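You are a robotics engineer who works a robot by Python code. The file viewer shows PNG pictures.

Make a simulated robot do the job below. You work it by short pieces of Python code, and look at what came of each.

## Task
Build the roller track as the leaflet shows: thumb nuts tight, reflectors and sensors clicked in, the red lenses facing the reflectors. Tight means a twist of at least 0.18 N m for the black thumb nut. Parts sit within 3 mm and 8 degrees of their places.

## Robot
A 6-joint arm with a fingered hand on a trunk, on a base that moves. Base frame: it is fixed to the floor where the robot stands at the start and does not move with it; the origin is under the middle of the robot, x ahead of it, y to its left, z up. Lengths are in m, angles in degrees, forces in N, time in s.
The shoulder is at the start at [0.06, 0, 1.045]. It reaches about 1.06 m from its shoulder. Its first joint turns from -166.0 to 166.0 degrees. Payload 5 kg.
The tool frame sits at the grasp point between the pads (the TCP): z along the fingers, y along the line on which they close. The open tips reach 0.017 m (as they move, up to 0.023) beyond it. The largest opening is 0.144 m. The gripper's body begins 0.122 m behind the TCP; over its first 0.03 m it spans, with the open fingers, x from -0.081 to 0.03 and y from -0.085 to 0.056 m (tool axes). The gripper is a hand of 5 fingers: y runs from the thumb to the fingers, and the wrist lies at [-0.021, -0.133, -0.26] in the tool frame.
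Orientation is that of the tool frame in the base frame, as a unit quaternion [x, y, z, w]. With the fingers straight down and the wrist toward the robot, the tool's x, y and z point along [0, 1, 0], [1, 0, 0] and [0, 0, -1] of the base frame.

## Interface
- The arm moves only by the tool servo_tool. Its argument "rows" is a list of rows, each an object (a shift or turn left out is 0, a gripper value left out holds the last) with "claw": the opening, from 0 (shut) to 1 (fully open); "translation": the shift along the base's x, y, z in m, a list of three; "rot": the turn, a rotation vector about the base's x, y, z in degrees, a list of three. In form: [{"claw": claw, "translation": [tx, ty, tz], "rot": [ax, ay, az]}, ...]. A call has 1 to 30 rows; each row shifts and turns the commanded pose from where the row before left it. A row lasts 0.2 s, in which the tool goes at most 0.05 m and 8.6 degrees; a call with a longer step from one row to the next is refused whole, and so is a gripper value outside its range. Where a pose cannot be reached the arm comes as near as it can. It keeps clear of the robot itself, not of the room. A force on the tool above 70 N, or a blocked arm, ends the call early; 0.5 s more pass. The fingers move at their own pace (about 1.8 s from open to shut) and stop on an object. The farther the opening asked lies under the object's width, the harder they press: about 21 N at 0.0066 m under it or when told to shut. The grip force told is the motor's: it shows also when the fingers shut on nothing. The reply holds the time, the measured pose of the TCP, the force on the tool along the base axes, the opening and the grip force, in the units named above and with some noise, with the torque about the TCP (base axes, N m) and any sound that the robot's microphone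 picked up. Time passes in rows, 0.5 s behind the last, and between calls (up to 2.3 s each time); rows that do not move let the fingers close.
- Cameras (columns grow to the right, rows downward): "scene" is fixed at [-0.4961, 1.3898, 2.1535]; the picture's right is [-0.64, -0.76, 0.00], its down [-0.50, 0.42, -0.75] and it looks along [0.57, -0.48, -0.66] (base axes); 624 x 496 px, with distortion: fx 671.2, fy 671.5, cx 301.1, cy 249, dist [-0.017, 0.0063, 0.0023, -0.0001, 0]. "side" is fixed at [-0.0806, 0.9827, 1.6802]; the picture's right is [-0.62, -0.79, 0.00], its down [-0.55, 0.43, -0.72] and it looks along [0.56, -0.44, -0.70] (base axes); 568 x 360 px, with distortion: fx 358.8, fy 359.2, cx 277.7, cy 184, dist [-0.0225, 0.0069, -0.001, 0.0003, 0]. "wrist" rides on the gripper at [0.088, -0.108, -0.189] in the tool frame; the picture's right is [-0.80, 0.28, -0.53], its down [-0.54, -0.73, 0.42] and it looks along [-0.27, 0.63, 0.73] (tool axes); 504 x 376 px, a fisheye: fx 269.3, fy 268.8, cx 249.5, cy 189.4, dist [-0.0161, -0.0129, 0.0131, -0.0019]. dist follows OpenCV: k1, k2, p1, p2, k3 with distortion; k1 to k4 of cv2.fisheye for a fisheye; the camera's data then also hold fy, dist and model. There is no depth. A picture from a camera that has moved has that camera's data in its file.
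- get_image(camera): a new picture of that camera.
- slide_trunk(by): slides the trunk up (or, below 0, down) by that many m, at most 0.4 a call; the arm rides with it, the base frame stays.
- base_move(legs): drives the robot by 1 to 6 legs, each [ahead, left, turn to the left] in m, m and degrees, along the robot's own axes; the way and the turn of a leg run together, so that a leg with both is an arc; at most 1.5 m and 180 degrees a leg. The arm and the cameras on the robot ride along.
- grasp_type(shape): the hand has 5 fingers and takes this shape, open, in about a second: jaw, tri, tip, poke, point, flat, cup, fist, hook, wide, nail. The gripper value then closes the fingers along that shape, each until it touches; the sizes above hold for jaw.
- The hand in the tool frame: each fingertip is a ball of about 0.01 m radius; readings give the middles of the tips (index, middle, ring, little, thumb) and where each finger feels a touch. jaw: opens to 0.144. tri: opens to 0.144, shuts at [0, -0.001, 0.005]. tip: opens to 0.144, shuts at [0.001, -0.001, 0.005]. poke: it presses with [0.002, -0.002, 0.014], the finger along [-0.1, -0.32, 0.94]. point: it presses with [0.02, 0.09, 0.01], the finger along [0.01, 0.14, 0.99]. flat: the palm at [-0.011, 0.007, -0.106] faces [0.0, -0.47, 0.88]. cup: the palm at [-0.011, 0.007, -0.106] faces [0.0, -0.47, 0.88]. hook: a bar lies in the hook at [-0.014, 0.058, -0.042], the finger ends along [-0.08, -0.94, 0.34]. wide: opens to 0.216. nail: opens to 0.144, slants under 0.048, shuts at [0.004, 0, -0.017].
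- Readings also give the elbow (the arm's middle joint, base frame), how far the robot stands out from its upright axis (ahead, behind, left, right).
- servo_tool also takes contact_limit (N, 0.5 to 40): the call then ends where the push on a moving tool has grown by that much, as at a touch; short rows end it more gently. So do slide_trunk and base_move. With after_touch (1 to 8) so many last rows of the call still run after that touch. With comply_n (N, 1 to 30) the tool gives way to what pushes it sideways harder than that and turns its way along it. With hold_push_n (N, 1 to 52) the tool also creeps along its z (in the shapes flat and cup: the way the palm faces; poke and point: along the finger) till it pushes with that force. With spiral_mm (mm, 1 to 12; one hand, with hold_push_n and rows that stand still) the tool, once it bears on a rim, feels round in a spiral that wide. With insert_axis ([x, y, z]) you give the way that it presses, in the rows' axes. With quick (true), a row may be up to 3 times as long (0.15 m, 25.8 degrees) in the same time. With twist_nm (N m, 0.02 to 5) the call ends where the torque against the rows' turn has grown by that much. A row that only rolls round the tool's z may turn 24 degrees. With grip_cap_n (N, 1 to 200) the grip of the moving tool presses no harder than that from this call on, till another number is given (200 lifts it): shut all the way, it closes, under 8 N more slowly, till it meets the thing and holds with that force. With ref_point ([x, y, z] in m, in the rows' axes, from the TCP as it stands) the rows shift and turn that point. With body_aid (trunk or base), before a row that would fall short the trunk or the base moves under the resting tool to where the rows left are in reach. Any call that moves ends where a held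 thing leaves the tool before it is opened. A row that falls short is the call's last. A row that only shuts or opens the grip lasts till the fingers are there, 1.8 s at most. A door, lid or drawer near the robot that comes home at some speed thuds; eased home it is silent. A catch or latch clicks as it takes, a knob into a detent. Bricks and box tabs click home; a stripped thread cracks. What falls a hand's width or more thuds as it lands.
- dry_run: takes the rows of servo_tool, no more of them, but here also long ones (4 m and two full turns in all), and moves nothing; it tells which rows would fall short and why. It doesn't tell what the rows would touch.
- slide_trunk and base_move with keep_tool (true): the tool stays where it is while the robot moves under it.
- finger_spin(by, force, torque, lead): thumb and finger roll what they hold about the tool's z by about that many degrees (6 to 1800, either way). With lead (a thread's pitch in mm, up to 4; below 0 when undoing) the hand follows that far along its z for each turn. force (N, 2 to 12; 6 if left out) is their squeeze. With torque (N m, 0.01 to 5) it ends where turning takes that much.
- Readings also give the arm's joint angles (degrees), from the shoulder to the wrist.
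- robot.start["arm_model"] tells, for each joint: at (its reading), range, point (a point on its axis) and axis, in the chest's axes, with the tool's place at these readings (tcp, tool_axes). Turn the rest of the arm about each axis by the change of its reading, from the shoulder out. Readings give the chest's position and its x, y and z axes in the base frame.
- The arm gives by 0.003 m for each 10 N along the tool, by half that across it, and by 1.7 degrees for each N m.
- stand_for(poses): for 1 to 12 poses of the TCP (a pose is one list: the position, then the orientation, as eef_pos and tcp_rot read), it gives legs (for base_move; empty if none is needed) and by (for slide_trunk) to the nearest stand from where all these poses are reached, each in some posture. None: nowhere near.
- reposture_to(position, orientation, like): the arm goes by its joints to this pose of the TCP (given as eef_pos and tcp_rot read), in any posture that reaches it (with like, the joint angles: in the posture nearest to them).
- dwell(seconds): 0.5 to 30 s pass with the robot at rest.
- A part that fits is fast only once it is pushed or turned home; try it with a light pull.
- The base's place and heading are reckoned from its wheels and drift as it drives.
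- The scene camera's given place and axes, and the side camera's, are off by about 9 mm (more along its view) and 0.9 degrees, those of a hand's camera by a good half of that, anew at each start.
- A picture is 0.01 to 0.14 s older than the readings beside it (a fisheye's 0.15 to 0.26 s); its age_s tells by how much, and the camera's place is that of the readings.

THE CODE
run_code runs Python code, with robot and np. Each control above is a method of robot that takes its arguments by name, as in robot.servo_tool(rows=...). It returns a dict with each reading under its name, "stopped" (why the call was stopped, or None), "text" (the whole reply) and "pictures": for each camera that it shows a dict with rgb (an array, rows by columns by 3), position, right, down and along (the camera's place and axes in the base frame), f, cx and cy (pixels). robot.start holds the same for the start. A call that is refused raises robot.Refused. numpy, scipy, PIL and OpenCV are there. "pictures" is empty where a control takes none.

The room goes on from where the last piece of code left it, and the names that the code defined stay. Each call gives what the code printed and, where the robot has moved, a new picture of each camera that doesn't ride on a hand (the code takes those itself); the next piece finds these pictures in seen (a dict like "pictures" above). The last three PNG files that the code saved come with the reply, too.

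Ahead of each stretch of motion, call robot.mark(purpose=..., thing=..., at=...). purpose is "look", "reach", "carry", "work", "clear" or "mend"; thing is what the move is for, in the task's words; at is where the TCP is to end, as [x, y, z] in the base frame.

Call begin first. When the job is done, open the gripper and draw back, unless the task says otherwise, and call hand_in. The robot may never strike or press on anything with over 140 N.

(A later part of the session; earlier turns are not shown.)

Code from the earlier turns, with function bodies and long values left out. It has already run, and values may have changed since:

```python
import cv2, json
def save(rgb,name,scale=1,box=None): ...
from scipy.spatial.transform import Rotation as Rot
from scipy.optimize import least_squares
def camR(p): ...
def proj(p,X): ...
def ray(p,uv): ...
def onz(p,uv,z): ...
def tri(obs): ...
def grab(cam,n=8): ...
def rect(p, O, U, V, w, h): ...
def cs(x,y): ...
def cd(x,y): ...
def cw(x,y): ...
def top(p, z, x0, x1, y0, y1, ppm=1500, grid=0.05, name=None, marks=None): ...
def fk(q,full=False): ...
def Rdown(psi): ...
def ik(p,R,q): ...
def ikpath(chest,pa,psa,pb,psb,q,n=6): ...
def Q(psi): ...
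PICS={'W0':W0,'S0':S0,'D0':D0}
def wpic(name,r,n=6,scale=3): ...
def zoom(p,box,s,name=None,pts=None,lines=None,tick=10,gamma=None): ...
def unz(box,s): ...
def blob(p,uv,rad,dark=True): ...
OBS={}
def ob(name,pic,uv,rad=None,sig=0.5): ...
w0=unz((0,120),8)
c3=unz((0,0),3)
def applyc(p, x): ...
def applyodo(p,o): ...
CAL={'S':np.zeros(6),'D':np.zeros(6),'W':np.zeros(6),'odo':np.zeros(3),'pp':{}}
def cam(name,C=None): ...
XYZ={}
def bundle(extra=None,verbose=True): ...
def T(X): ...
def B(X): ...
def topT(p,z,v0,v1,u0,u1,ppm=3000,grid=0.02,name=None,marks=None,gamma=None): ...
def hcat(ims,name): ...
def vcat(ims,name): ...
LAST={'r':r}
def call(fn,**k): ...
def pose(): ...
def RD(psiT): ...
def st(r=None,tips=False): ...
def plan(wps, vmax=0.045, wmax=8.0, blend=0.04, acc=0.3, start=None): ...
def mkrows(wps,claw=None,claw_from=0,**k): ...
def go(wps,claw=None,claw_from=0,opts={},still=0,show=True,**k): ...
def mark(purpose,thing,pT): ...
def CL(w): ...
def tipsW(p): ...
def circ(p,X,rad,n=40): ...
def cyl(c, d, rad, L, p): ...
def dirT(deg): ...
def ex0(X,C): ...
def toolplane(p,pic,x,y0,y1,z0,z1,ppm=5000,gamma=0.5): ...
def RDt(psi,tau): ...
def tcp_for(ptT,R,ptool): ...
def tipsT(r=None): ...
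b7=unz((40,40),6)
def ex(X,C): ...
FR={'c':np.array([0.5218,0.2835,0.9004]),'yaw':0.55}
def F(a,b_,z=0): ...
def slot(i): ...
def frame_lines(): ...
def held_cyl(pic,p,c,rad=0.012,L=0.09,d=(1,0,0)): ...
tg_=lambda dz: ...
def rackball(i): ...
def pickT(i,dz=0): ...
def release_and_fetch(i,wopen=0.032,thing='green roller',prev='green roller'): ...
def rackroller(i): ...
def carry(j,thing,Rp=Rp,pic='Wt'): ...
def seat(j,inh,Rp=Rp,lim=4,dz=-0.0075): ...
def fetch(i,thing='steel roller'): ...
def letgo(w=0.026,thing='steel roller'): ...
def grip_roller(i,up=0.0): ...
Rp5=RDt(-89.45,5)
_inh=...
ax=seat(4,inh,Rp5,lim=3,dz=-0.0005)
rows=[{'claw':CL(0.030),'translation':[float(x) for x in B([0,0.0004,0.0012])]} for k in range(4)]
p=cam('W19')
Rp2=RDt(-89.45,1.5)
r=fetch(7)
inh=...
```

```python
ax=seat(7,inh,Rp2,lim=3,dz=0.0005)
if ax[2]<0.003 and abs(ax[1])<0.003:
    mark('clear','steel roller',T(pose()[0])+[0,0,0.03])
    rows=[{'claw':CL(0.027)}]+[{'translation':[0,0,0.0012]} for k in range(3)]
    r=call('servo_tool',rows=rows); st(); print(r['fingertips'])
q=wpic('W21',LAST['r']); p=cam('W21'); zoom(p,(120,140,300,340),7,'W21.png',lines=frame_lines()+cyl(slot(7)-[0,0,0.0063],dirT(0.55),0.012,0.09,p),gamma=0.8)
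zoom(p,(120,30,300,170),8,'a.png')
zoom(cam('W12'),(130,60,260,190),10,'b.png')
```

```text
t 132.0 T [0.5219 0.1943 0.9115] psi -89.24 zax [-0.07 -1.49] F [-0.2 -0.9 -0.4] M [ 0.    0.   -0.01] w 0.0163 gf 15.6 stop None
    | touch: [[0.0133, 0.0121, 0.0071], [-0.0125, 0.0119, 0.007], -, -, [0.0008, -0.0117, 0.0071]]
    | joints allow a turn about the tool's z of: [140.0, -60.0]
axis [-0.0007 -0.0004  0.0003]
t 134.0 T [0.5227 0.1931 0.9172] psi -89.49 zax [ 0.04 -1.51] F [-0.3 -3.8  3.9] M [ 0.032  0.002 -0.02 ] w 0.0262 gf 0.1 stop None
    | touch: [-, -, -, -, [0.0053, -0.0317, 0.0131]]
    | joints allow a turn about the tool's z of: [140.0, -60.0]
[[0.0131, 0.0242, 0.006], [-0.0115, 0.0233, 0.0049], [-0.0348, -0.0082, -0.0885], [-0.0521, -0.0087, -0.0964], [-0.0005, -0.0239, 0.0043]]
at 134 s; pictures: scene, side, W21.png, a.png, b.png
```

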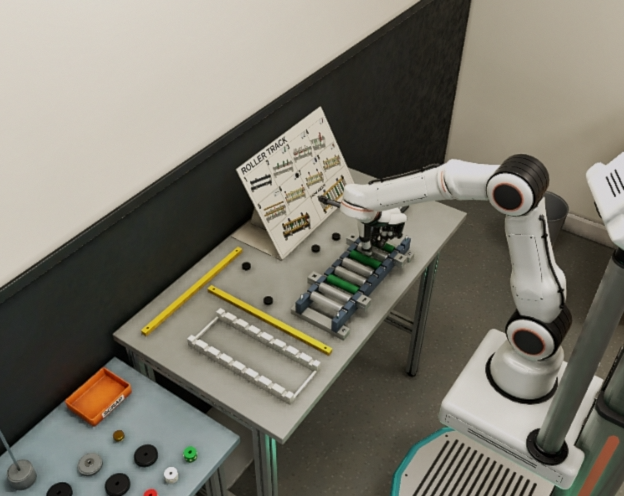

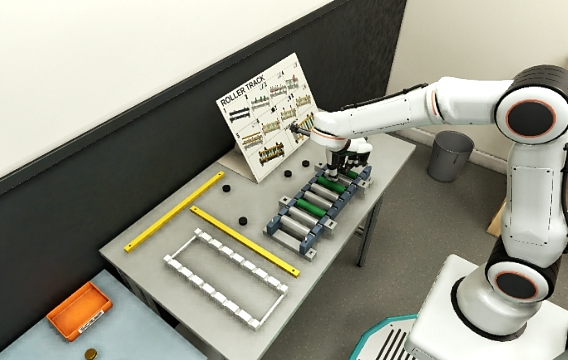

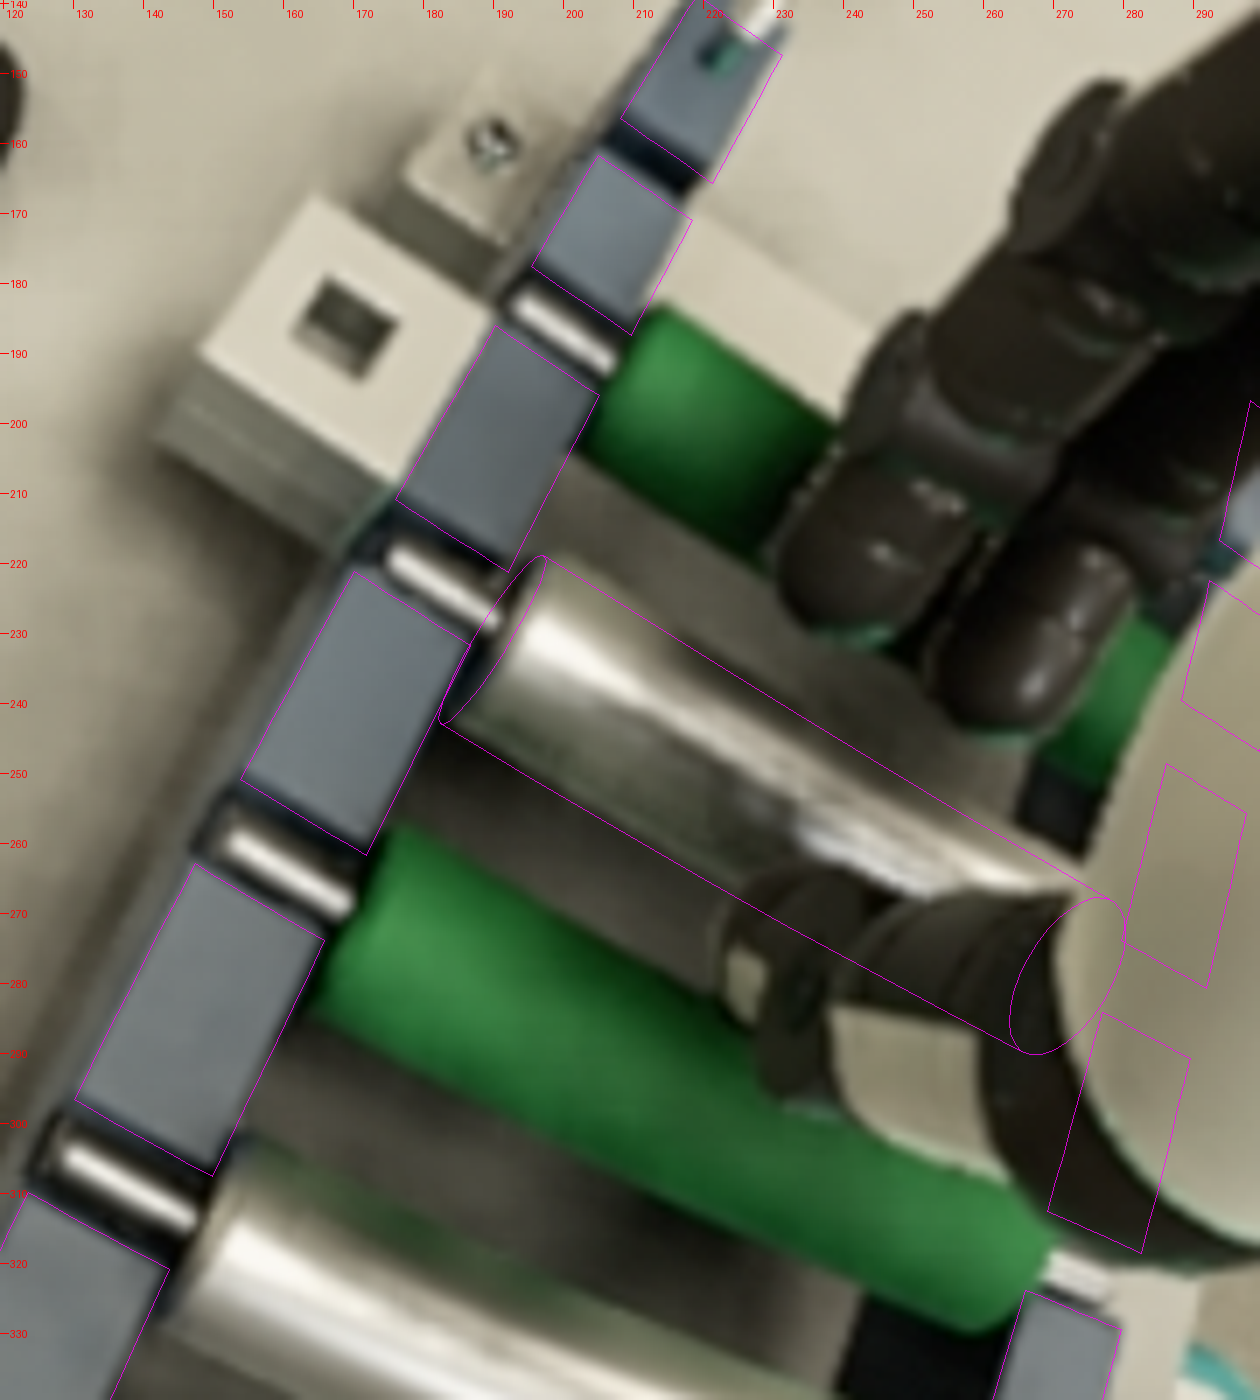

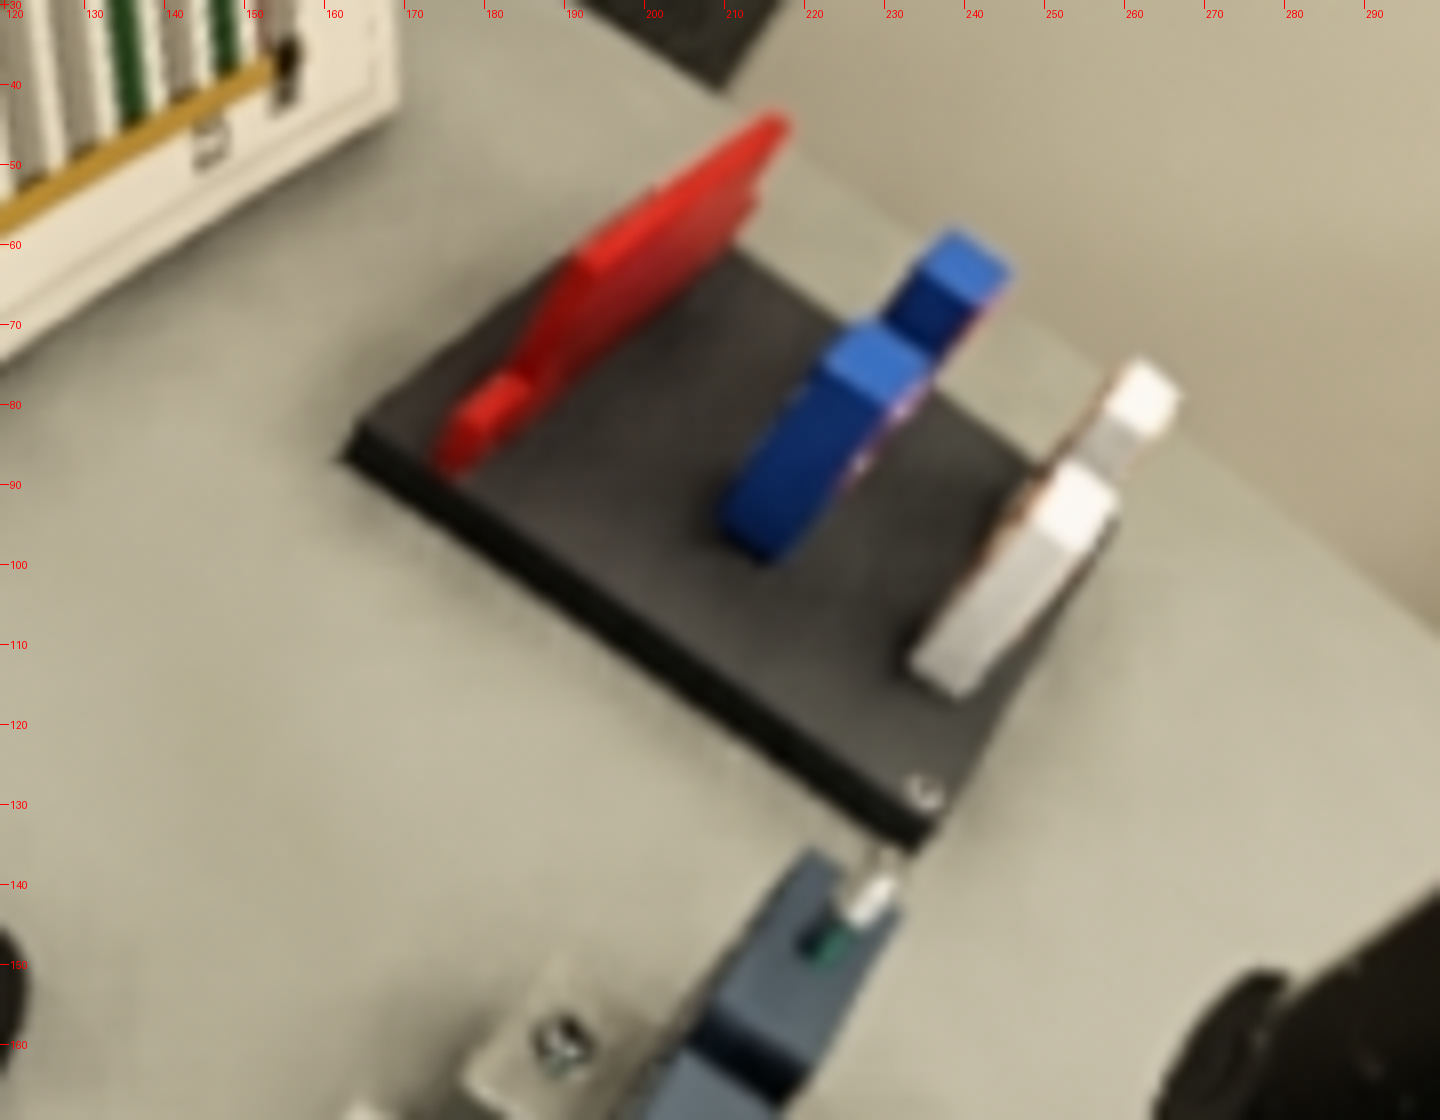

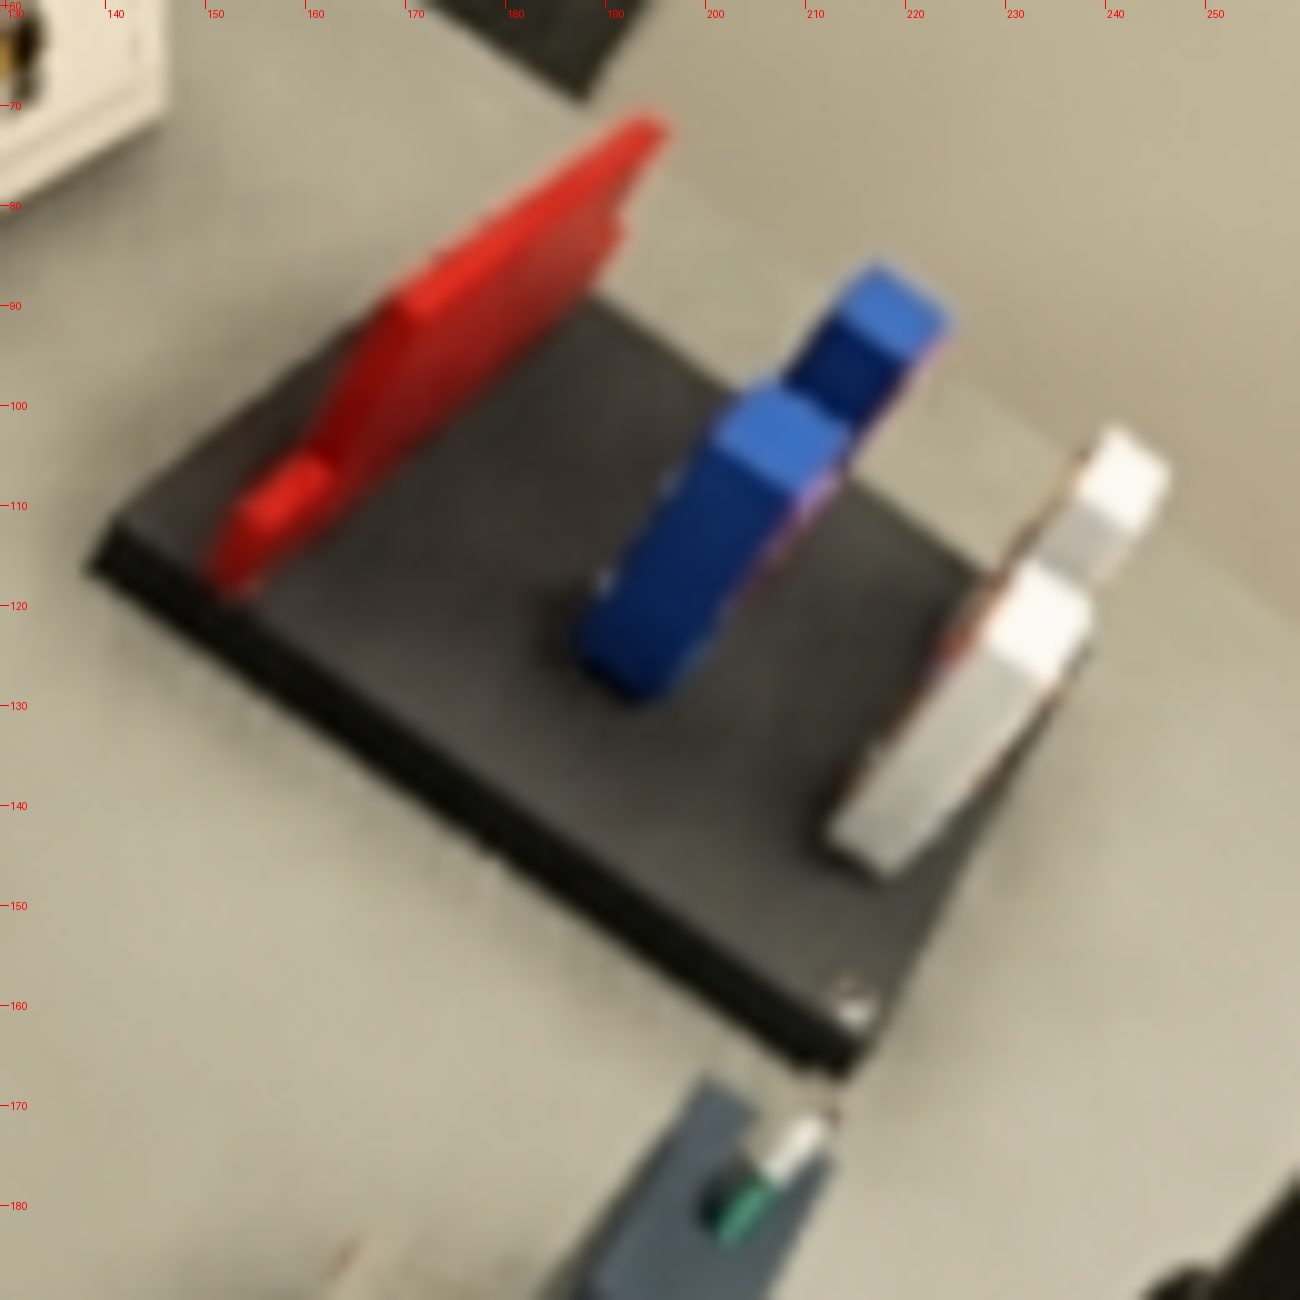

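```python
import inspect
a21=unz((120,30),8); a12=unz((130,60),10); z7=unz((120,140),7)
for n,x0,x21,x12,sg in [('sen1',(795,575),(873,357),(780,432),.4),('sen2',(993,655),(958,265),(890,307),.4),('ref1',(737,745),(1077,507),(1040,620),.4),('ref2',(940,818),(1144,398),(1122,477),.4),
   ('stopL',(803,385),(587,265),(408,305),.6),('stopR',(1120,503),(780,120),(657,118),.6),('earL',(730,420),(468,420),(256,517),.7),('trayNL',(577,825),(930,825),(868,1043),.7)]:
    ob(n,'W0',w0(*x0),sig=sg);ob(n,'W21',a21(*x21),sig=sg);ob(n,'W12',a12(*x12),sig=sg)
ob('trayFL','W21',a21(362,422));ob('trayFL','W12',a12(120,515));ob('trayFL','S0',cs(1024,482),sig=.8);ob('trayFL','D0',cd(931,406),sig=.8)
ob('sen1','S0',cs(1124,437),sig=.6);ob('sen2','S0',cs(1157,405),sig=.6);ob('sen1','D0',cd(1019,368),sig=.6);ob('sen2','D0',cd(1045,343),sig=.6)
ob('sen1','W7',b7(1141,233),sig=.6);ob('sen2','W7',b7(1172,191),sig=.6);ob('ref1','W7',b7(1245,303),sig=.6);ob('ref2','W7',b7(1268,262),sig=.6)
ob('sq2','W12',z7(185,592),sig=.4);ob('k2a','W12',z7(29,613),sig=.4);ob('k2b','W12',z7(152,443),sig=.5);ob('stFR','W12',a12(820,1092),sig=.6);ob('nut1','W12',c3(255,567),15);ob('nut2','W12',c3(59,708),sig=.6);ob('lBR','W12',a12(165,112),sig=.8)
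ob('sq2','W21',z7(345,329),sig=.4);ob('k2a','W21',z7(197,349),sig=.4);ob('k2b','W21',z7(314,193),sig=.5);ob('stFR','W21',a21(882,860),sig=.6);ob('lBR','W21',a21(400,106),sig=.8)
ob('sq2','W20',z7(325,369),sig=.4);ob('k2a','W20',z7(181,393),sig=.4);ob('k2b','W20',z7(297,236),sig=.5)
ob('sq1','W13',z7(316,393),sig=.4);ob('k1a','W13',z7(180,406),sig=.4);ob('k1b','W13',z7(279,275),sig=.5);ob('stFL','W13',z7(235,1061),sig=.4)
ob('sq1','W14',z7(364,292),sig=.4);ob('k1a','W14',z7(222,300),sig=.4);ob('k1b','W14',z7(325,174),sig=.5);ob('stFL','W14',z7(299,983),sig=.4)
ob('sq1','W8',z7(258,521),sig=.4);ob('k1a','W8',z7(92,546),sig=.4);ob('k1b','W8',z7(218,369),sig=.5)
ob('sq1','W15',z7(426,209),sig=.4);ob('k1a','W15',z7(312,210),sig=.4);ob('stFL','W15',z7(382,719),sig=.4)
PPS=[.0006]*3+[.08*np.pi/180]*3
def bundle(extra=None,verbose=True,only=None):
    names=[n for n in OBS if len(OBS[n])>=2]
    wp=sorted({p for n in names for p in OBS[n] if p[0]=='W'})
    X0=np.array([XYZ[n] if n in XYZ else tri([(cam(p),o[0]) for p,o in OBS[n].items()])[0] for n in names])
    bypic={}
    for i,n in enumerate(names):
        for p,(uv,s) in OBS[n].items(): bypic.setdefault(p,[]).append((i,uv,s))
    bp={p:(np.array([o[0] for o in v]),np.array([o[1] for o in v]),np.array([o[2] for o in v])) for p,v in bypic.items()}
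    def un(x):
        C={'S':x[:6],'D':x[6:12],'W':x[12:18],'odo':x[18:21],'pp':{p:x[21+6*i:27+6*i] for i,p in enumerate(wp)}}
        return C,x[21+6*len(wp):].reshape(-1,3)
    d=np.pi/180
    sg=np.r_[[.008,.008,.016,.7*d,.7*d,.7*d]*2,[.003,.003,.012,.4*d,.4*d,.4*d],[.006,.006,.4*d],np.tile(PPS,len(wp))]
    def f(x):
        C,X=un(x); r=[x[:len(sg)]/sg]
        for p,(idx,uv,s) in bp.items(): r.append(((proj(cam(p,C),X[idx])-uv)/s[:,None]).ravel())
        if extra: r.append(extra(dict(zip(names,X)),C))
        return np.concatenate(r)
    x0=np.r_[CAL['S'],CAL['D'],CAL['W'],CAL['odo'],np.concatenate([CAL['pp'].get(p,np.zeros(6)) for p in wp]),X0.ravel()]
    res=least_squares(f,x0,x_scale=0.003,loss='soft_l1',f_scale=2,max_nfev=12)
    C,X=un(res.x); pp=dict(CAL['pp']); pp.update(C['pp']); CAL.update(C); CAL['pp']=pp; XYZ.update(dict(zip(names,X)))
    cov=np.linalg.inv(res.jac.T@res.jac); sd=np.sqrt(np.diag(cov))
    for k in 'SDW': print(k,np.round(C[k][:3]*1000,1),np.round(C[k][3:]/d,2))
    print('W sd',np.round(sd[12:15]*1000,1),np.round(sd[15:18]/d,2),'odo',C['odo'],'cost',res.cost)
    if verbose:
      for i,n in enumerate(names):
        if only and n not in only: continue
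        print(n,'T',T(X[i]),'sd',np.round(sd[len(sg)+3*i:len(sg)+3*i+3]*1000,1),{p:tuple(np.round(proj(cam(p),X[i])[0]-o[0],1).tolist()) for p,o in OBS[n].items() if np.linalg.norm(proj(cam(p),X[i])[0]-o[0])>0.7})
import time; t0=time.time(); bundle(ex); print(time.time()-t0)
```

```text
S [  4.8 -10.1 -19.7] [0.45 0.12 0.36]
D [ 1.9  0.2 -6.2] [ 0.14  0.24 -0.1 ]
W [-0.1  1.8 14.6] [-0.28  0.15  0.54]
W sd [0.5 0.5 0.8] [0.09 0.09 0.09] odo [-0.0002 -0.0027  0.0045] cost 66.14852793708278
A1 T [0.8729 0.747  0.853 ] sd [1.3 1.1 0.9] {}
A2 T [0.8741 0.3781 0.8531] sd [1.2 1.  0.9] {}
B1 T [0.8254 0.5386 0.853 ] sd [1.  1.  0.9] {}
B2 T [0.4566 0.5341 0.8531] sd [0.6 0.6 0.9] {}
nut4 T [0.8143 0.4098 0.8472] sd [1.  1.  0.9] {}
nut3 T [0.6787 0.483  0.8472] sd [0.8 0.8 0.9] {}
nut2 T [0.6938 0.2304 0.8471] sd [0.7 0.8 0.8] {}
nut1 T [0.6736 0.1503 0.8472] sd [0.7 0.8 0.8] {}
sq1 T [0.6009 0.374  0.8992] sd [0.4 0.7 0.7] {}
sq2 T [0.6027 0.174  0.8994] sd [0.5 0.7 0.7] {}
lTR T [ 0.9015 -0.0943  1.1062] sd [3.1 2.  2.2] {}
lBR T [ 0.7511 -0.095   0.8458] sd [1.8 2.1 1.8] {'S0': (0.2, -0.8), 'D0': (-0.4, -0.6), 'W0': (-0.5, 0.8)}
lTL T [0.9004 0.3264 1.1056] sd [2.8 1.6 1.8] {}
lBL T [0.7473 0.3252 0.8449] sd [2.7 1.7 3.7] {}
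tabR T [ 0.4034 -0.1978  0.8381] sd [1.6 1.9 1.7] {}
tabFL T [0.9433 0.8085 0.8382] sd [2.5 1.7 1.7] {'S0': (-0.6, -0.6), 'W2': (-0.2, 0.8), 'W3': (-0.4, 0.6)}
stNL T [0.464  0.4683 0.918 ] sd [0.8 0.8 0.8] {'W1': (-1.0, -0.0), 'S0': (0.2, -1.1)}
stFL T [0.5769 0.4677 0.9182] sd [0.5 0.7 0.8] {'D0': (-0.1, -0.8)}
stFR T [0.5809 0.0989 0.9182] sd [0.7 0.9 0.8] {'S0': (0.1, -1.3), 'D0': (-0.5, -1.7)}
stNR T [0.4676 0.0994 0.9181] sd [1.  1.  0.8] {'S0': (-0.0, -1.4), 'D0': (0.6, -0.6)}
sl1 T [0.443  0.3715 0.8994] sd [0.5 0.8 0.8] {'W1': (0.9, 0.3)}
sl2 T [0.4448 0.1712 0.8994] sd [0.8 1.  0.8] {}
tabNL T [0.3934 0.8012 0.8381] sd [1.  0.9 1.7] {'S0': (0.4, -0.8)}
rNL T [0.4327 0.7185 0.8661] sd [0.7 0.6 0.8] {}
rNR T [0.4358 0.5872 0.866 ] sd [0.8 0.8 0.8] {'S0': (-0.0, -0.7)}
rFL T [0.7553 0.7215 0.8661] sd [1.4 1.1 0.8] {}
rFR T [0.7554 0.5912 0.8661] sd [1.4 1.4 0.8] {}
k1a T [0.6139 0.388  0.8989] sd [0.5 0.7 0.8] {}
k1b T [0.6133 0.3603 0.8994] sd [0.5 0.7 0.8] {'D0': (0.6, -0.6)}
k2a T [0.6158 0.1877 0.8991] sd [0.5 0.7 0.8] {'W0': (-0.2, -0.8)}
k2b T [0.6152 0.1598 0.8992] sd [0.6 0.8 0.8] {}
k3a T [0.4299 0.3864 0.8992] sd [0.7 0.8 0.8] {}
scrNL T [0.4468 0.4637 0.8614] sd [0.6 0.7 1.3] {}
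sen1 T [ 0.6267 -0.0307  0.8986] sd [0.9 1.2 1. ] {}
sen2 T [ 0.6276 -0.0815  0.8979] sd [1.  1.3 1.1] {}
ref1 T [ 0.5829 -0.0318  0.8984] sd [0.8 1.2 1. ] {}
ref2 T [ 0.5838 -0.0812  0.8987] sd [0.9 1.2 1. ] {}
stopL T [ 0.6761 -0.0132  0.8917] sd [1.1 1.4 1.2] {}
stopR T [ 0.677  -0.0984  0.8931] sd [1.2 1.6 1.3] {}
earL T [0.6762 0.0048 0.863 ] sd [1.2 1.6 1.5] {}
trayNL T [0.5678 0.004  0.8496] sd [1.  1.5 1.5] {}
trayFL T [0.6944 0.003  0.8481] sd [5.7 8.6 8. ] {'S0': (-0.1, -0.7)}
12.984773874282837
at 134 s; pictures: none, as the robot has not moved
```

```python
FR['c']=np.array([0.5226,0.2834,0.8993])
def box(c,size,yaw=0,R=None):
    # c centre (table axes); size along (v,u,z); returns line list in base axes
    M=R if R is not None else np.array([dirT(yaw),dirT(yaw+90),[0,0,1]])
    s=np.array(size)/2; L=[]
    for ax in range(3):
        o=[k for k in range(3) if k!=ax]
        for a_ in (1,-1):
            for b_ in (1,-1):
                m=np.array(c)+a_*s[o[0]]*M[o[0]]+b_*s[o[1]]*M[o[1]]
                L.append(B([m-s[ax]*M[ax],m+s[ax]*M[ax]]))
    return L
def tray_lines():
    L=box([0.6765,-0.056,0.8705],[0.006,0.088,0.044],0.55)+box([0.6765,-0.056,0.8555],[0.006,0.124,0.014],0.55)
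    for c in ([0.6267,-0.031],[0.6272,-0.081]): L+=box(c+[0.8735],[0.016,0.018,0.05],0.55)
    for c in ([0.5830,-0.0315],[0.5835,-0.0815]): L+=box(c+[0.8735],[0.010,0.022,0.05],0.55)
    return L
zoom(cam('W21'),(150,30,280,130),11,'a.png',lines=tray_lines(),gamma=0.8)
zoom(cam('W0'),(65,155,160,250),12,'b.png',lines=tray_lines(),gamma=0.8)
vcat([topT(cam(n),0.8993,0.56,0.62,0.08,0.20,10000,grid=0.005) for n in ('W12','W20')],'c.png')
```

```text
at 134 s; pictures: a.png, b.png, c.png
```

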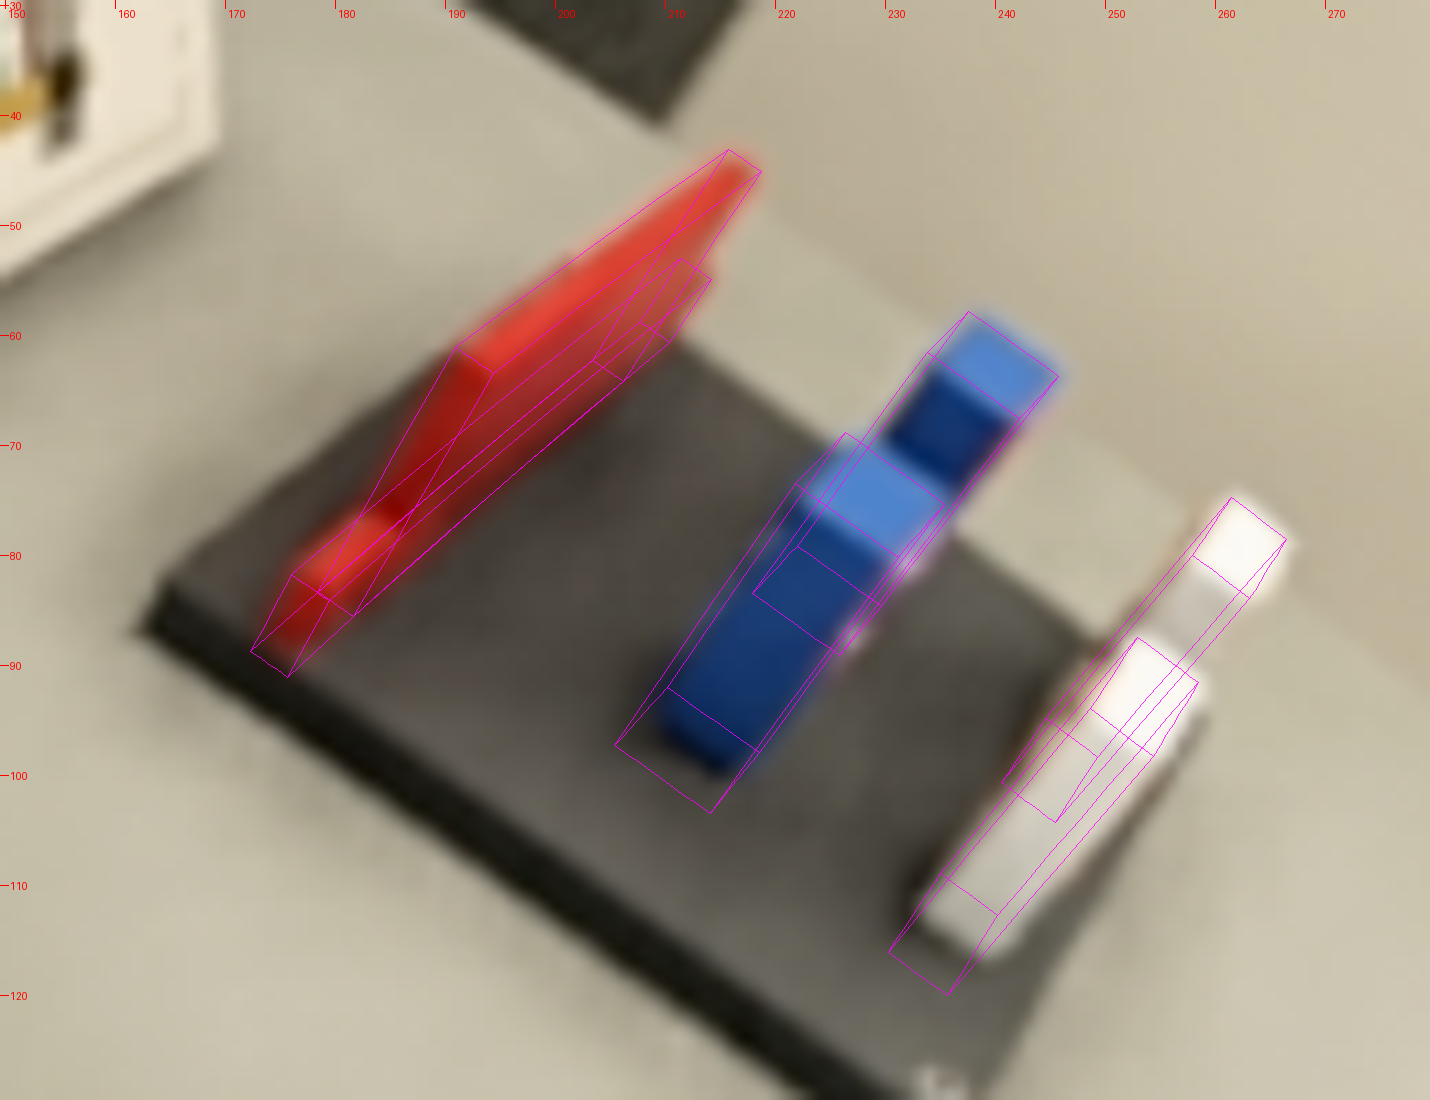

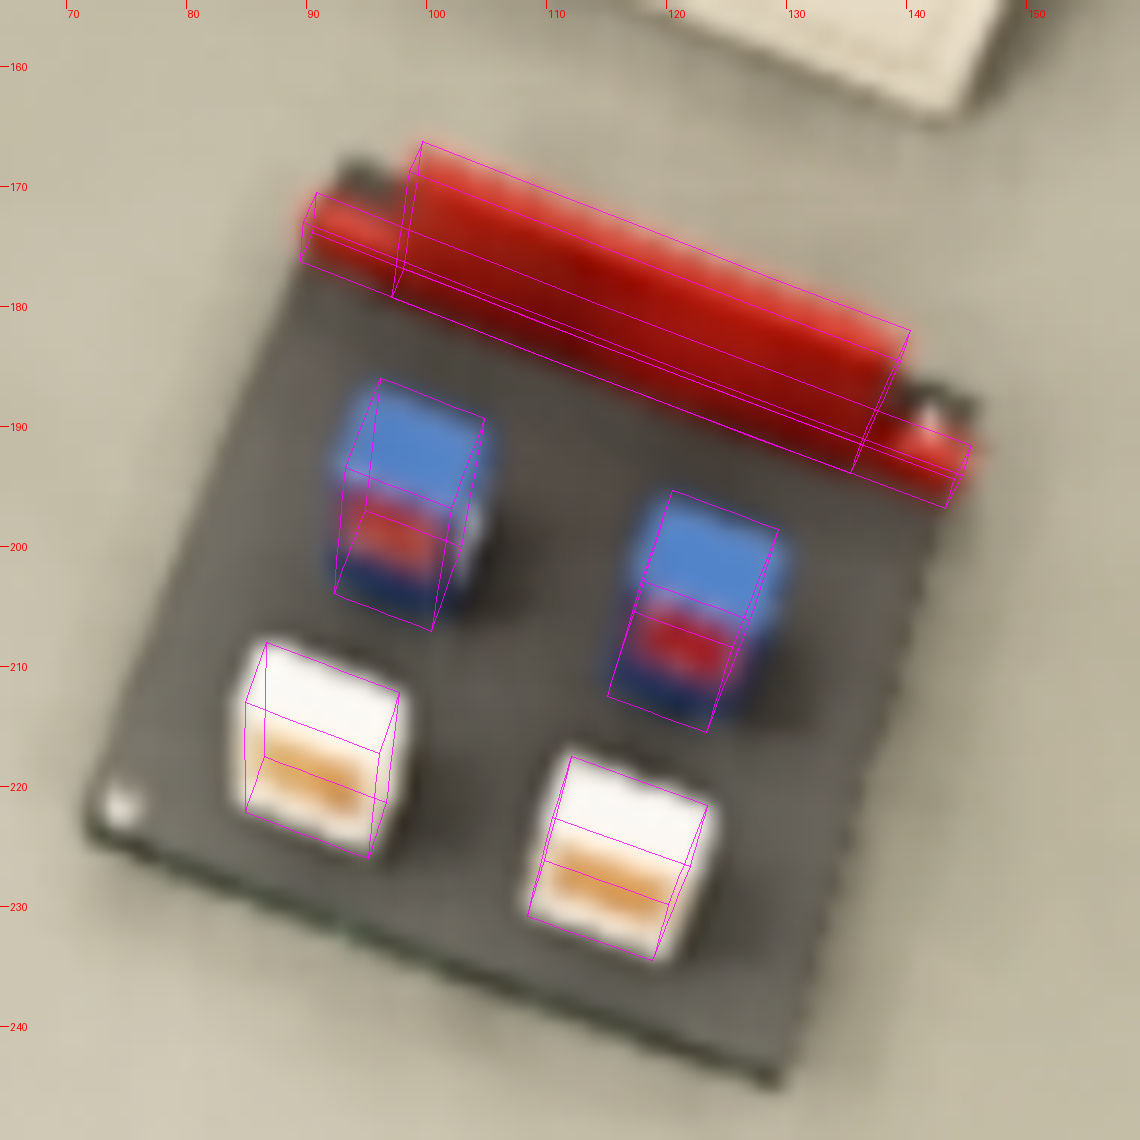

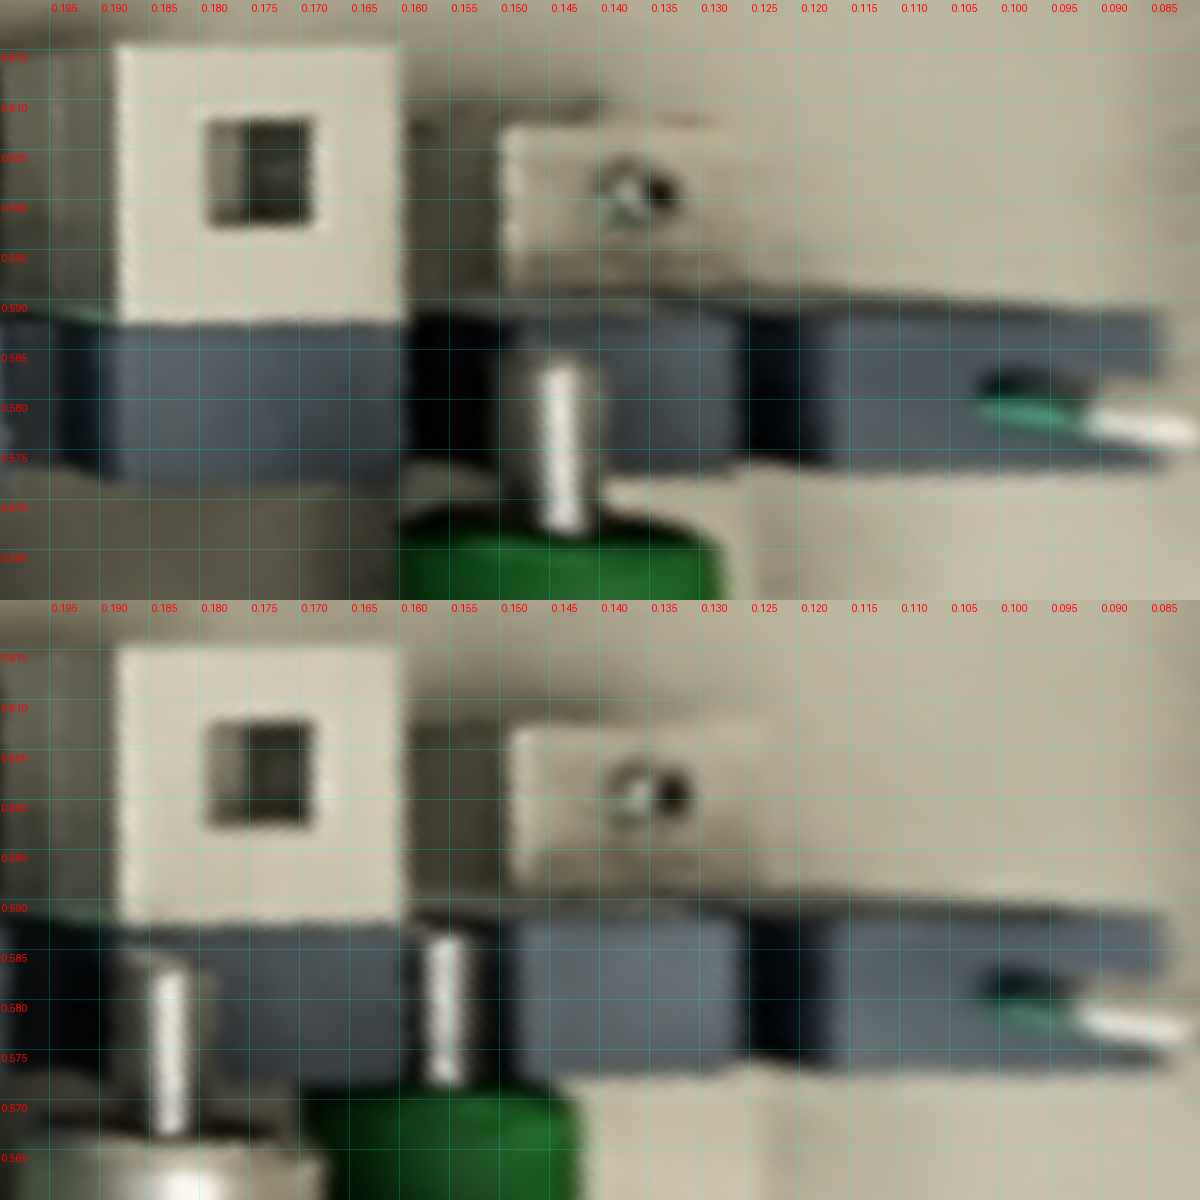

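```python
from scipy.ndimage import map_coordinates, gaussian_filter
WN=[n for n in PICS if n[0]=='W' and n!='W0']
MT=np.mean([Rot.from_quat(PICS[n]['quat']).inv().apply(PICS[n]['position']-PICS[n]['tcp']) for n in WN],0)
MR=Rot.concatenate([Rot.from_quat(PICS[n]['quat']).inv()*Rot.from_matrix(camR(PICS[n]).T) for n in WN]).mean()
print(MT)
def camat(pic,pos,R):
    # calibrated wrist camera for a TCP pose (base axes)
    q=dict(pic); q['position']=pos+R.apply(MT); q['right'],q['down'],q['along']=(R*MR).as_matrix().T
    return applyc(q,CAL['W'])
def read_pose(pic):
    # mean of the two readings (TCP and camera place)
    R1=Rot.from_quat(pic['quat']); R2=Rot.from_matrix(camR(pic).T)*MR.inv(); R=Rot.concatenate([R1,R2]).mean()
    return (pic['tcp']+pic['position']-R2.apply(MT))/2,R
def edge_meas(p,P,Dn,rng,img):
    uv=proj(p,P); t=proj(p,P+Dn*1e-3)-uv; t/=np.linalg.norm(t,axis=1)[:,None]; n=np.c_[-t[:,1],t[:,0]]
    s=np.arange(-rng-1,rng+1.01,0.25); G=0
    prof=np.zeros((len(P),len(s),3))
    for o in (-0.7,0,0.7):
        xy=uv[:,None,:]+s[None,:,None]*n[:,None,:]+o*t[:,None,:]
        for c in range(3): prof[...,c]+=map_coordinates(img[...,c],[xy[...,1],xy[...,0]],order=1,mode='nearest')/3
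    g=np.linalg.norm(prof[:,4:]-prof[:,:-4],axis=2); sc=s[2:-2]
    k=np.argmax(g*np.exp(-0.5*(sc/(rng*1.0))**2),1); off=np.zeros(len(P)); mag=g[np.arange(len(P)),k]
    for i in range(len(P)):
        m=np.abs(sc-sc[k[i]])<=1.01; w=np.clip(g[i,m]-0.6*mag[i],0,None); off[i]=(w*sc[m]).sum()/max(w.sum(),1e-9)
    ok=(mag>14)&(np.abs(off)<rng)&(uv[:,0]>3)&(uv[:,0]<500)&(uv[:,1]>3)&(uv[:,1]<372)
    return uv+off[:,None]*n,n,ok
def sample(segs,step=0.003,margin=0.0015):
    P=[];D=[]
    for s_ in segs:
        for a_,b_ in zip(s_[:-1],s_[1:]):
            L=np.linalg.norm(b_-a_)
            if L<2*margin+1e-4: continue
            for x in np.linspace(margin,L-margin,max(2,int(L/step))): P.append(a_+(b_-a_)*x/L);D.append((b_-a_)/L)
    return np.array(P),np.array(D)
HANDMASK=np.zeros((376,504),np.uint8)
cv2.fillPoly(HANDMASK,[np.array([(222,215),(235,180),(262,148),(325,115),(350,100),(504,160),(504,376),(420,376),(400,285),(300,328),(255,315),(215,290)])],1)
def vispose(name,segs,mask=None,show=True,sp=0.001,sr=0.12):
    pic=PICS[name]; p0,R0=read_pose(pic); img=pic['rgb'].astype(float); P,Dn=sample(segs); x=np.zeros(6)
    cm=lambda x: camat(pic,p0+x[:3],Rot.from_rotvec(x[3:])*R0)
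    for rng in (3,2,1.5):
        m,n,ok=edge_meas(cm(x),P,Dn,rng,img); ui=np.clip(np.round(m).astype(int),0,[503,375]); ok&=HANDMASK[ui[:,1],ui[:,0]]==0
        if mask is not None: ok&=mask[ui[:,1],ui[:,0]]==0
        f=lambda x: np.r_[((proj(cm(x),P[ok])-m[ok])*n[ok]).sum(1)/0.8,x[:3]/sp,x[3:]/np.radians(sr)]
        res=least_squares(f,x,x_scale=1e-3,loss='cauchy',f_scale=0.8); x=res.x
    pos,R=p0+x[:3],Rot.from_rotvec(x[3:])*R0; pic['vis']=(pos,R)
    if show: print(name,'n',ok.sum(),'med',round(float(np.median(np.abs(res.fun[:-6])))*0.8,2),'shift mm',np.round(T(x[:3])*1000,2),'deg',np.round(np.degrees(T(x[3:])),2),'TCP',T(pos))
    return cm(x),pos,R
def frame_lines(sides=(1,-1)):
    L=[]
    edges=[0.200]+[x for i in range(8) for x in (0.15-0.04*i+0.0057,0.15-0.04*i-0.0057)]+[-0.1577,-0.1673,-0.200]
    for s in sides:
        for k in range(0,len(edges),2):
            L.append(B([F(s*0.048,edges[k]),F(s*0.064,edges[k]),F(s*0.064,edges[k+1]),F(s*0.048,edges[k+1]),F(s*0.048,edges[k])]))
    return L
def rectl(a,b_,da,db,z=0): return B([F(a-da,b_-db,z),F(a+da,b_-db,z),F(a+da,b_+db,z),F(a-da,b_+db,z),F(a-da,b_-db,z)])
def block_lines(sides=(1,-1)):
    L=[]
    for b_ in (0.09,-0.11):
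        if 1 in sides: L+=[rectl(0.078,b_,0.014,0.014),rectl(0.079,b_,0.0054,0.0054)]
        if -1 in sides: L+=[rectl(-0.078,b_,0.014,0.014)]
    return L
for n in ['W7','W8','W9','W11','W12','W13','W14','W15','W16','W17','W18','W19','W20','W21']: p,_,_=vispose(n,frame_lines((1,))+block_lines((1,)))
zoom(p,(120,120,300,340),7,'a.png',lines=frame_lines()+block_lines())
```

```text
[ 0.087  -0.1075 -0.1893]
W7 n 358 med 0.25 shift mm [-0.32  0.93 -0.33] deg [ 0.21 -0.03 -0.19] TCP [0.5192 0.3615 0.9549]
W8 n 351 med 0.27 shift mm [-0.32  0.23 -0.03] deg [ 0.13  0.   -0.09] TCP [0.5242 0.3598 0.9052]
W9 n 354 med 0.27 shift mm [-0.33  1.43 -0.31] deg [ 0.21 -0.01 -0.1 ] TCP [0.5239 0.3593 0.9036]
W11 n 264 med 0.32 shift mm [-0.17 -0.03 -0.41] deg [ 0.    0.02 -0.26] TCP [0.5222 0.2374 0.9224]
W12 n 171 med 0.26 shift mm [0.12 0.01 0.16] deg [ 0.01  0.02 -0.27] TCP [0.5236 0.1568 0.9201]
W13 n 351 med 0.29 shift mm [ 0.56  0.09 -0.03] deg [ 0.03  0.   -0.12] TCP [0.5222 0.3971 0.9228]
W14 n 367 med 0.31 shift mm [-1.    0.19 -0.21] deg [ 0.18 -0.02 -0.03] TCP [0.5205 0.3977 0.9042]
W15 n 345 med 0.29 shift mm [0.19 0.03 1.59] deg [ 0.03 -0.   -0.13] TCP [0.5211 0.4375 0.9218]
W16 n 296 med 0.27 shift mm [ 0.19 -0.33  0.72] deg [ 0.06 -0.03 -0.06] TCP [0.5211 0.2783 0.9232]
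W17 n 333 med 0.31 shift mm [0.25 0.37 0.44] deg [-0.01 -0.01 -0.06] TCP [0.5215 0.3154 0.9262]
W18 n 327 med 0.27 shift mm [ 0.77  1.15 -1.14] deg [ 0.01  0.   -0.01] TCP [0.5208 0.315  0.9107]
W19 n 326 med 0.3 shift mm [-0.69 -0.37 -0.17] deg [ 0.02  0.   -0.11] TCP [0.521  0.3157 0.9154]
W20 n 212 med 0.29 shift mm [ 0.97 -0.22  0.23] deg [-0.    0.02 -0.28] TCP [0.5236 0.1927 0.9251]
W21 n 209 med 0.26 shift mm [-0.06  0.33 -1.75] deg [ 0.    0.03 -0.14] TCP [0.5228 0.1936 0.916 ]
at 134 s; pictures: a.png
```

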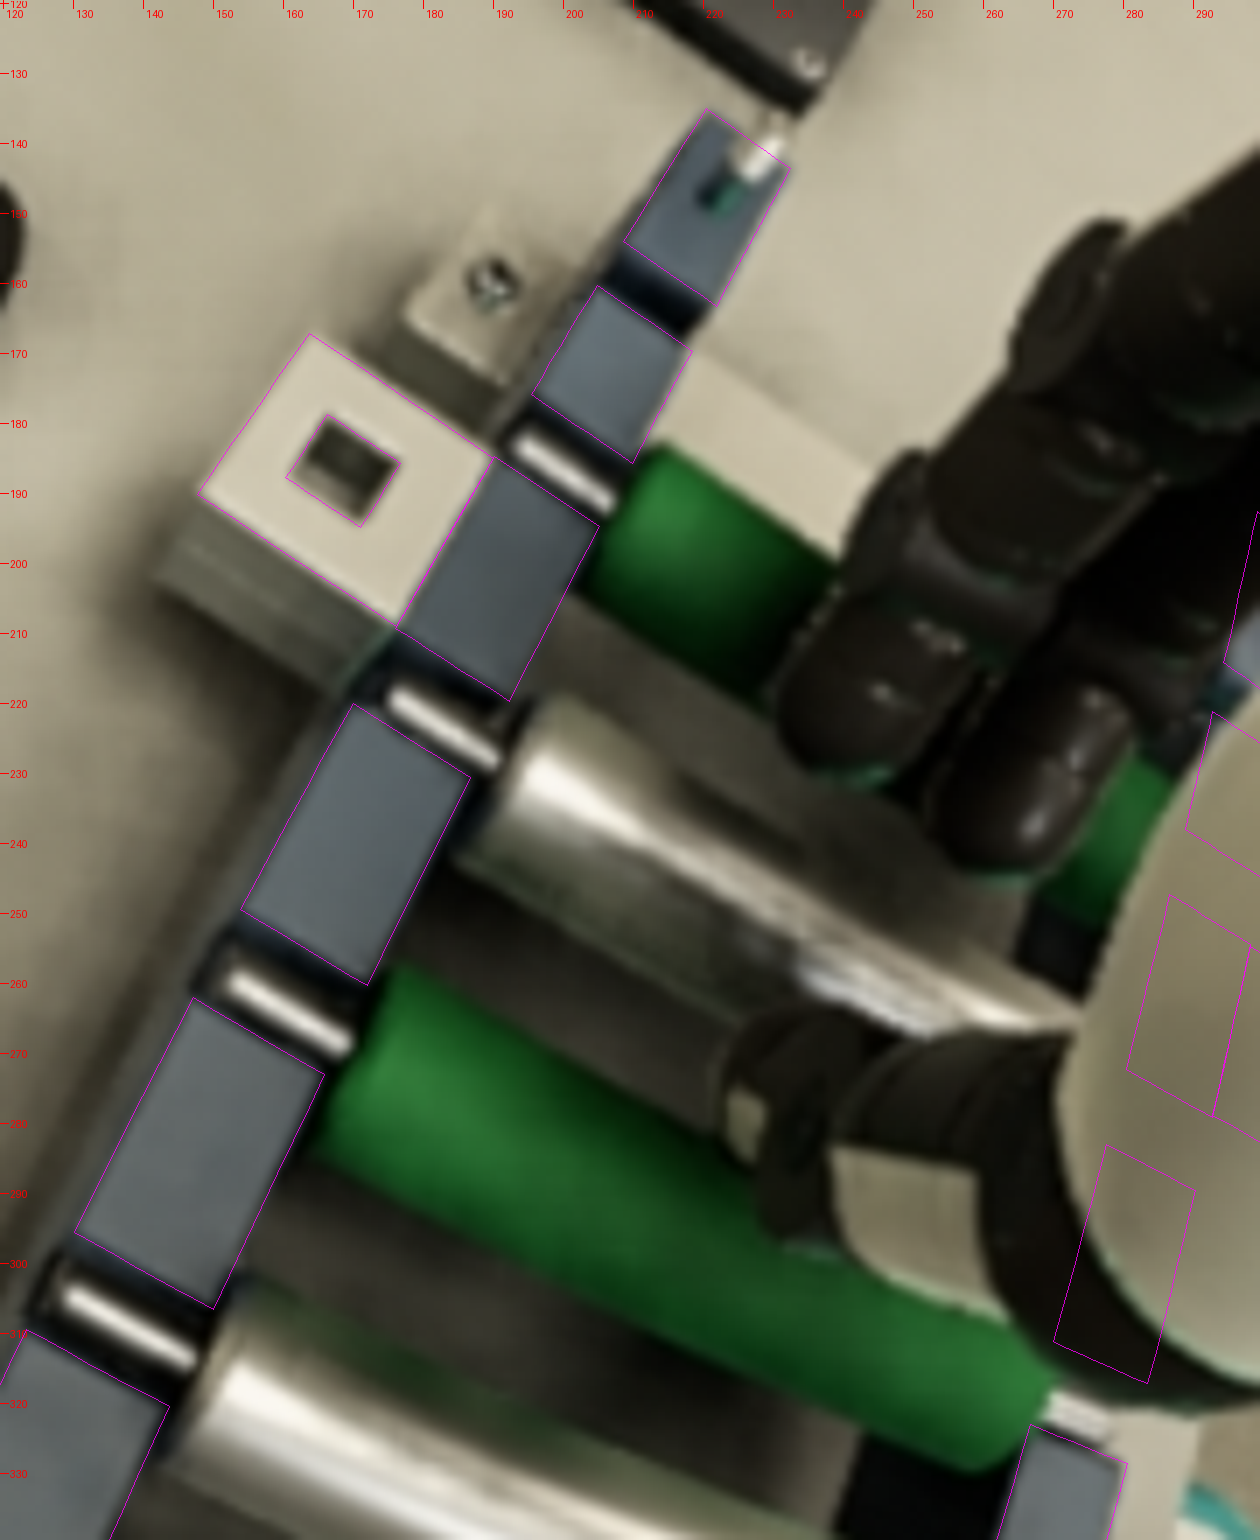

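```python
FR['yaw']=0.6
Rs=RDt(0.6,4)
stopc=np.array([0.6765,-0.056,0.8925])
tS=lambda dz: tcp_for(stopc+[0,0,dz],Rs,[0,-0.0005,0.005])
p0=T(pose()[0]); Rc=pose()[1]
mark('reach','red stop',tS(-0.009))
wps=[(p0+[0,0,0.022],Rc),(p0+[0.02,-0.03,0.055],RDt(-75,2)),(tS(0.07)+[-0.01,0.015,0],RDt(-5,4)),(tS(0.022),Rs)]
rows=mkrows(wps,vmax=[0.012,0.04,0.045,0.025],blend=[0.01,0.03,0.03])
rows[5]['claw']=CL(0.034); rows[9]['claw']=CL(0.018)
print(robot.dry_run(rows=rows)['text'])
r=call('servo_tool',rows=rows); st(tips=True); print(tS(0.022))
def tray_lines(stop=True,sens=(0,1),refl=(0,1)):
    L=[]
    if stop: L+=box([0.6765,-0.056,0.8718],[0.006,0.088,0.0415],0.55)+box([0.6765,-0.056,0.857],[0.006,0.124,0.012],0.55)
    for i in sens: L+=box([0.6267+0.0005*i,-0.031-0.05*i,0.8765],[0.014,0.020,0.044],0.55)
    for i in refl: L+=box([0.5830+0.0005*i,-0.0315-0.05*i,0.8765],[0.010,0.024,0.044],0.55)
    return L
q=wpic('W22',r); p=camat(q,*read_pose(q))
zoom(p,(130,170,330,376),7,'a.png',lines=tray_lines(),gamma=0.8)
```

```text
every row is in reach
fingertips at the last pose, as now bent (base frame): [[0.687, 0.141, 0.914], [0.693, 0.117, 0.914], [0.662, 0.085, 1.006], [0.666, 0.067, 1.013], [0.644, 0.116, 0.912]]
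t 137.9 T [ 0.6759 -0.0565  0.9177] psi 0.29 zax [4.19 0.19] F [ 0.1 -0.3 -0.6] M [ 0.005  0.019 -0.01 ] w 0.0178 gf 0.0 stop None
    | joints allow a turn about the tool's z of: [20.0, -40.0]
    tips [[0.013, 0.0195, 0.0064], [-0.0124, 0.0189, 0.0047], [-0.0351, -0.0094, -0.0792], [-0.0513, -0.0118, -0.0878], [0.0001, -0.0202, 0.0046]] q [39.5, 41.1, 0.0, 70.8, 27.4, 48.3, -76.9]
[ 0.6766 -0.056   0.9195]
at 138 s; pictures: scene, side, W22.png, a.png
```

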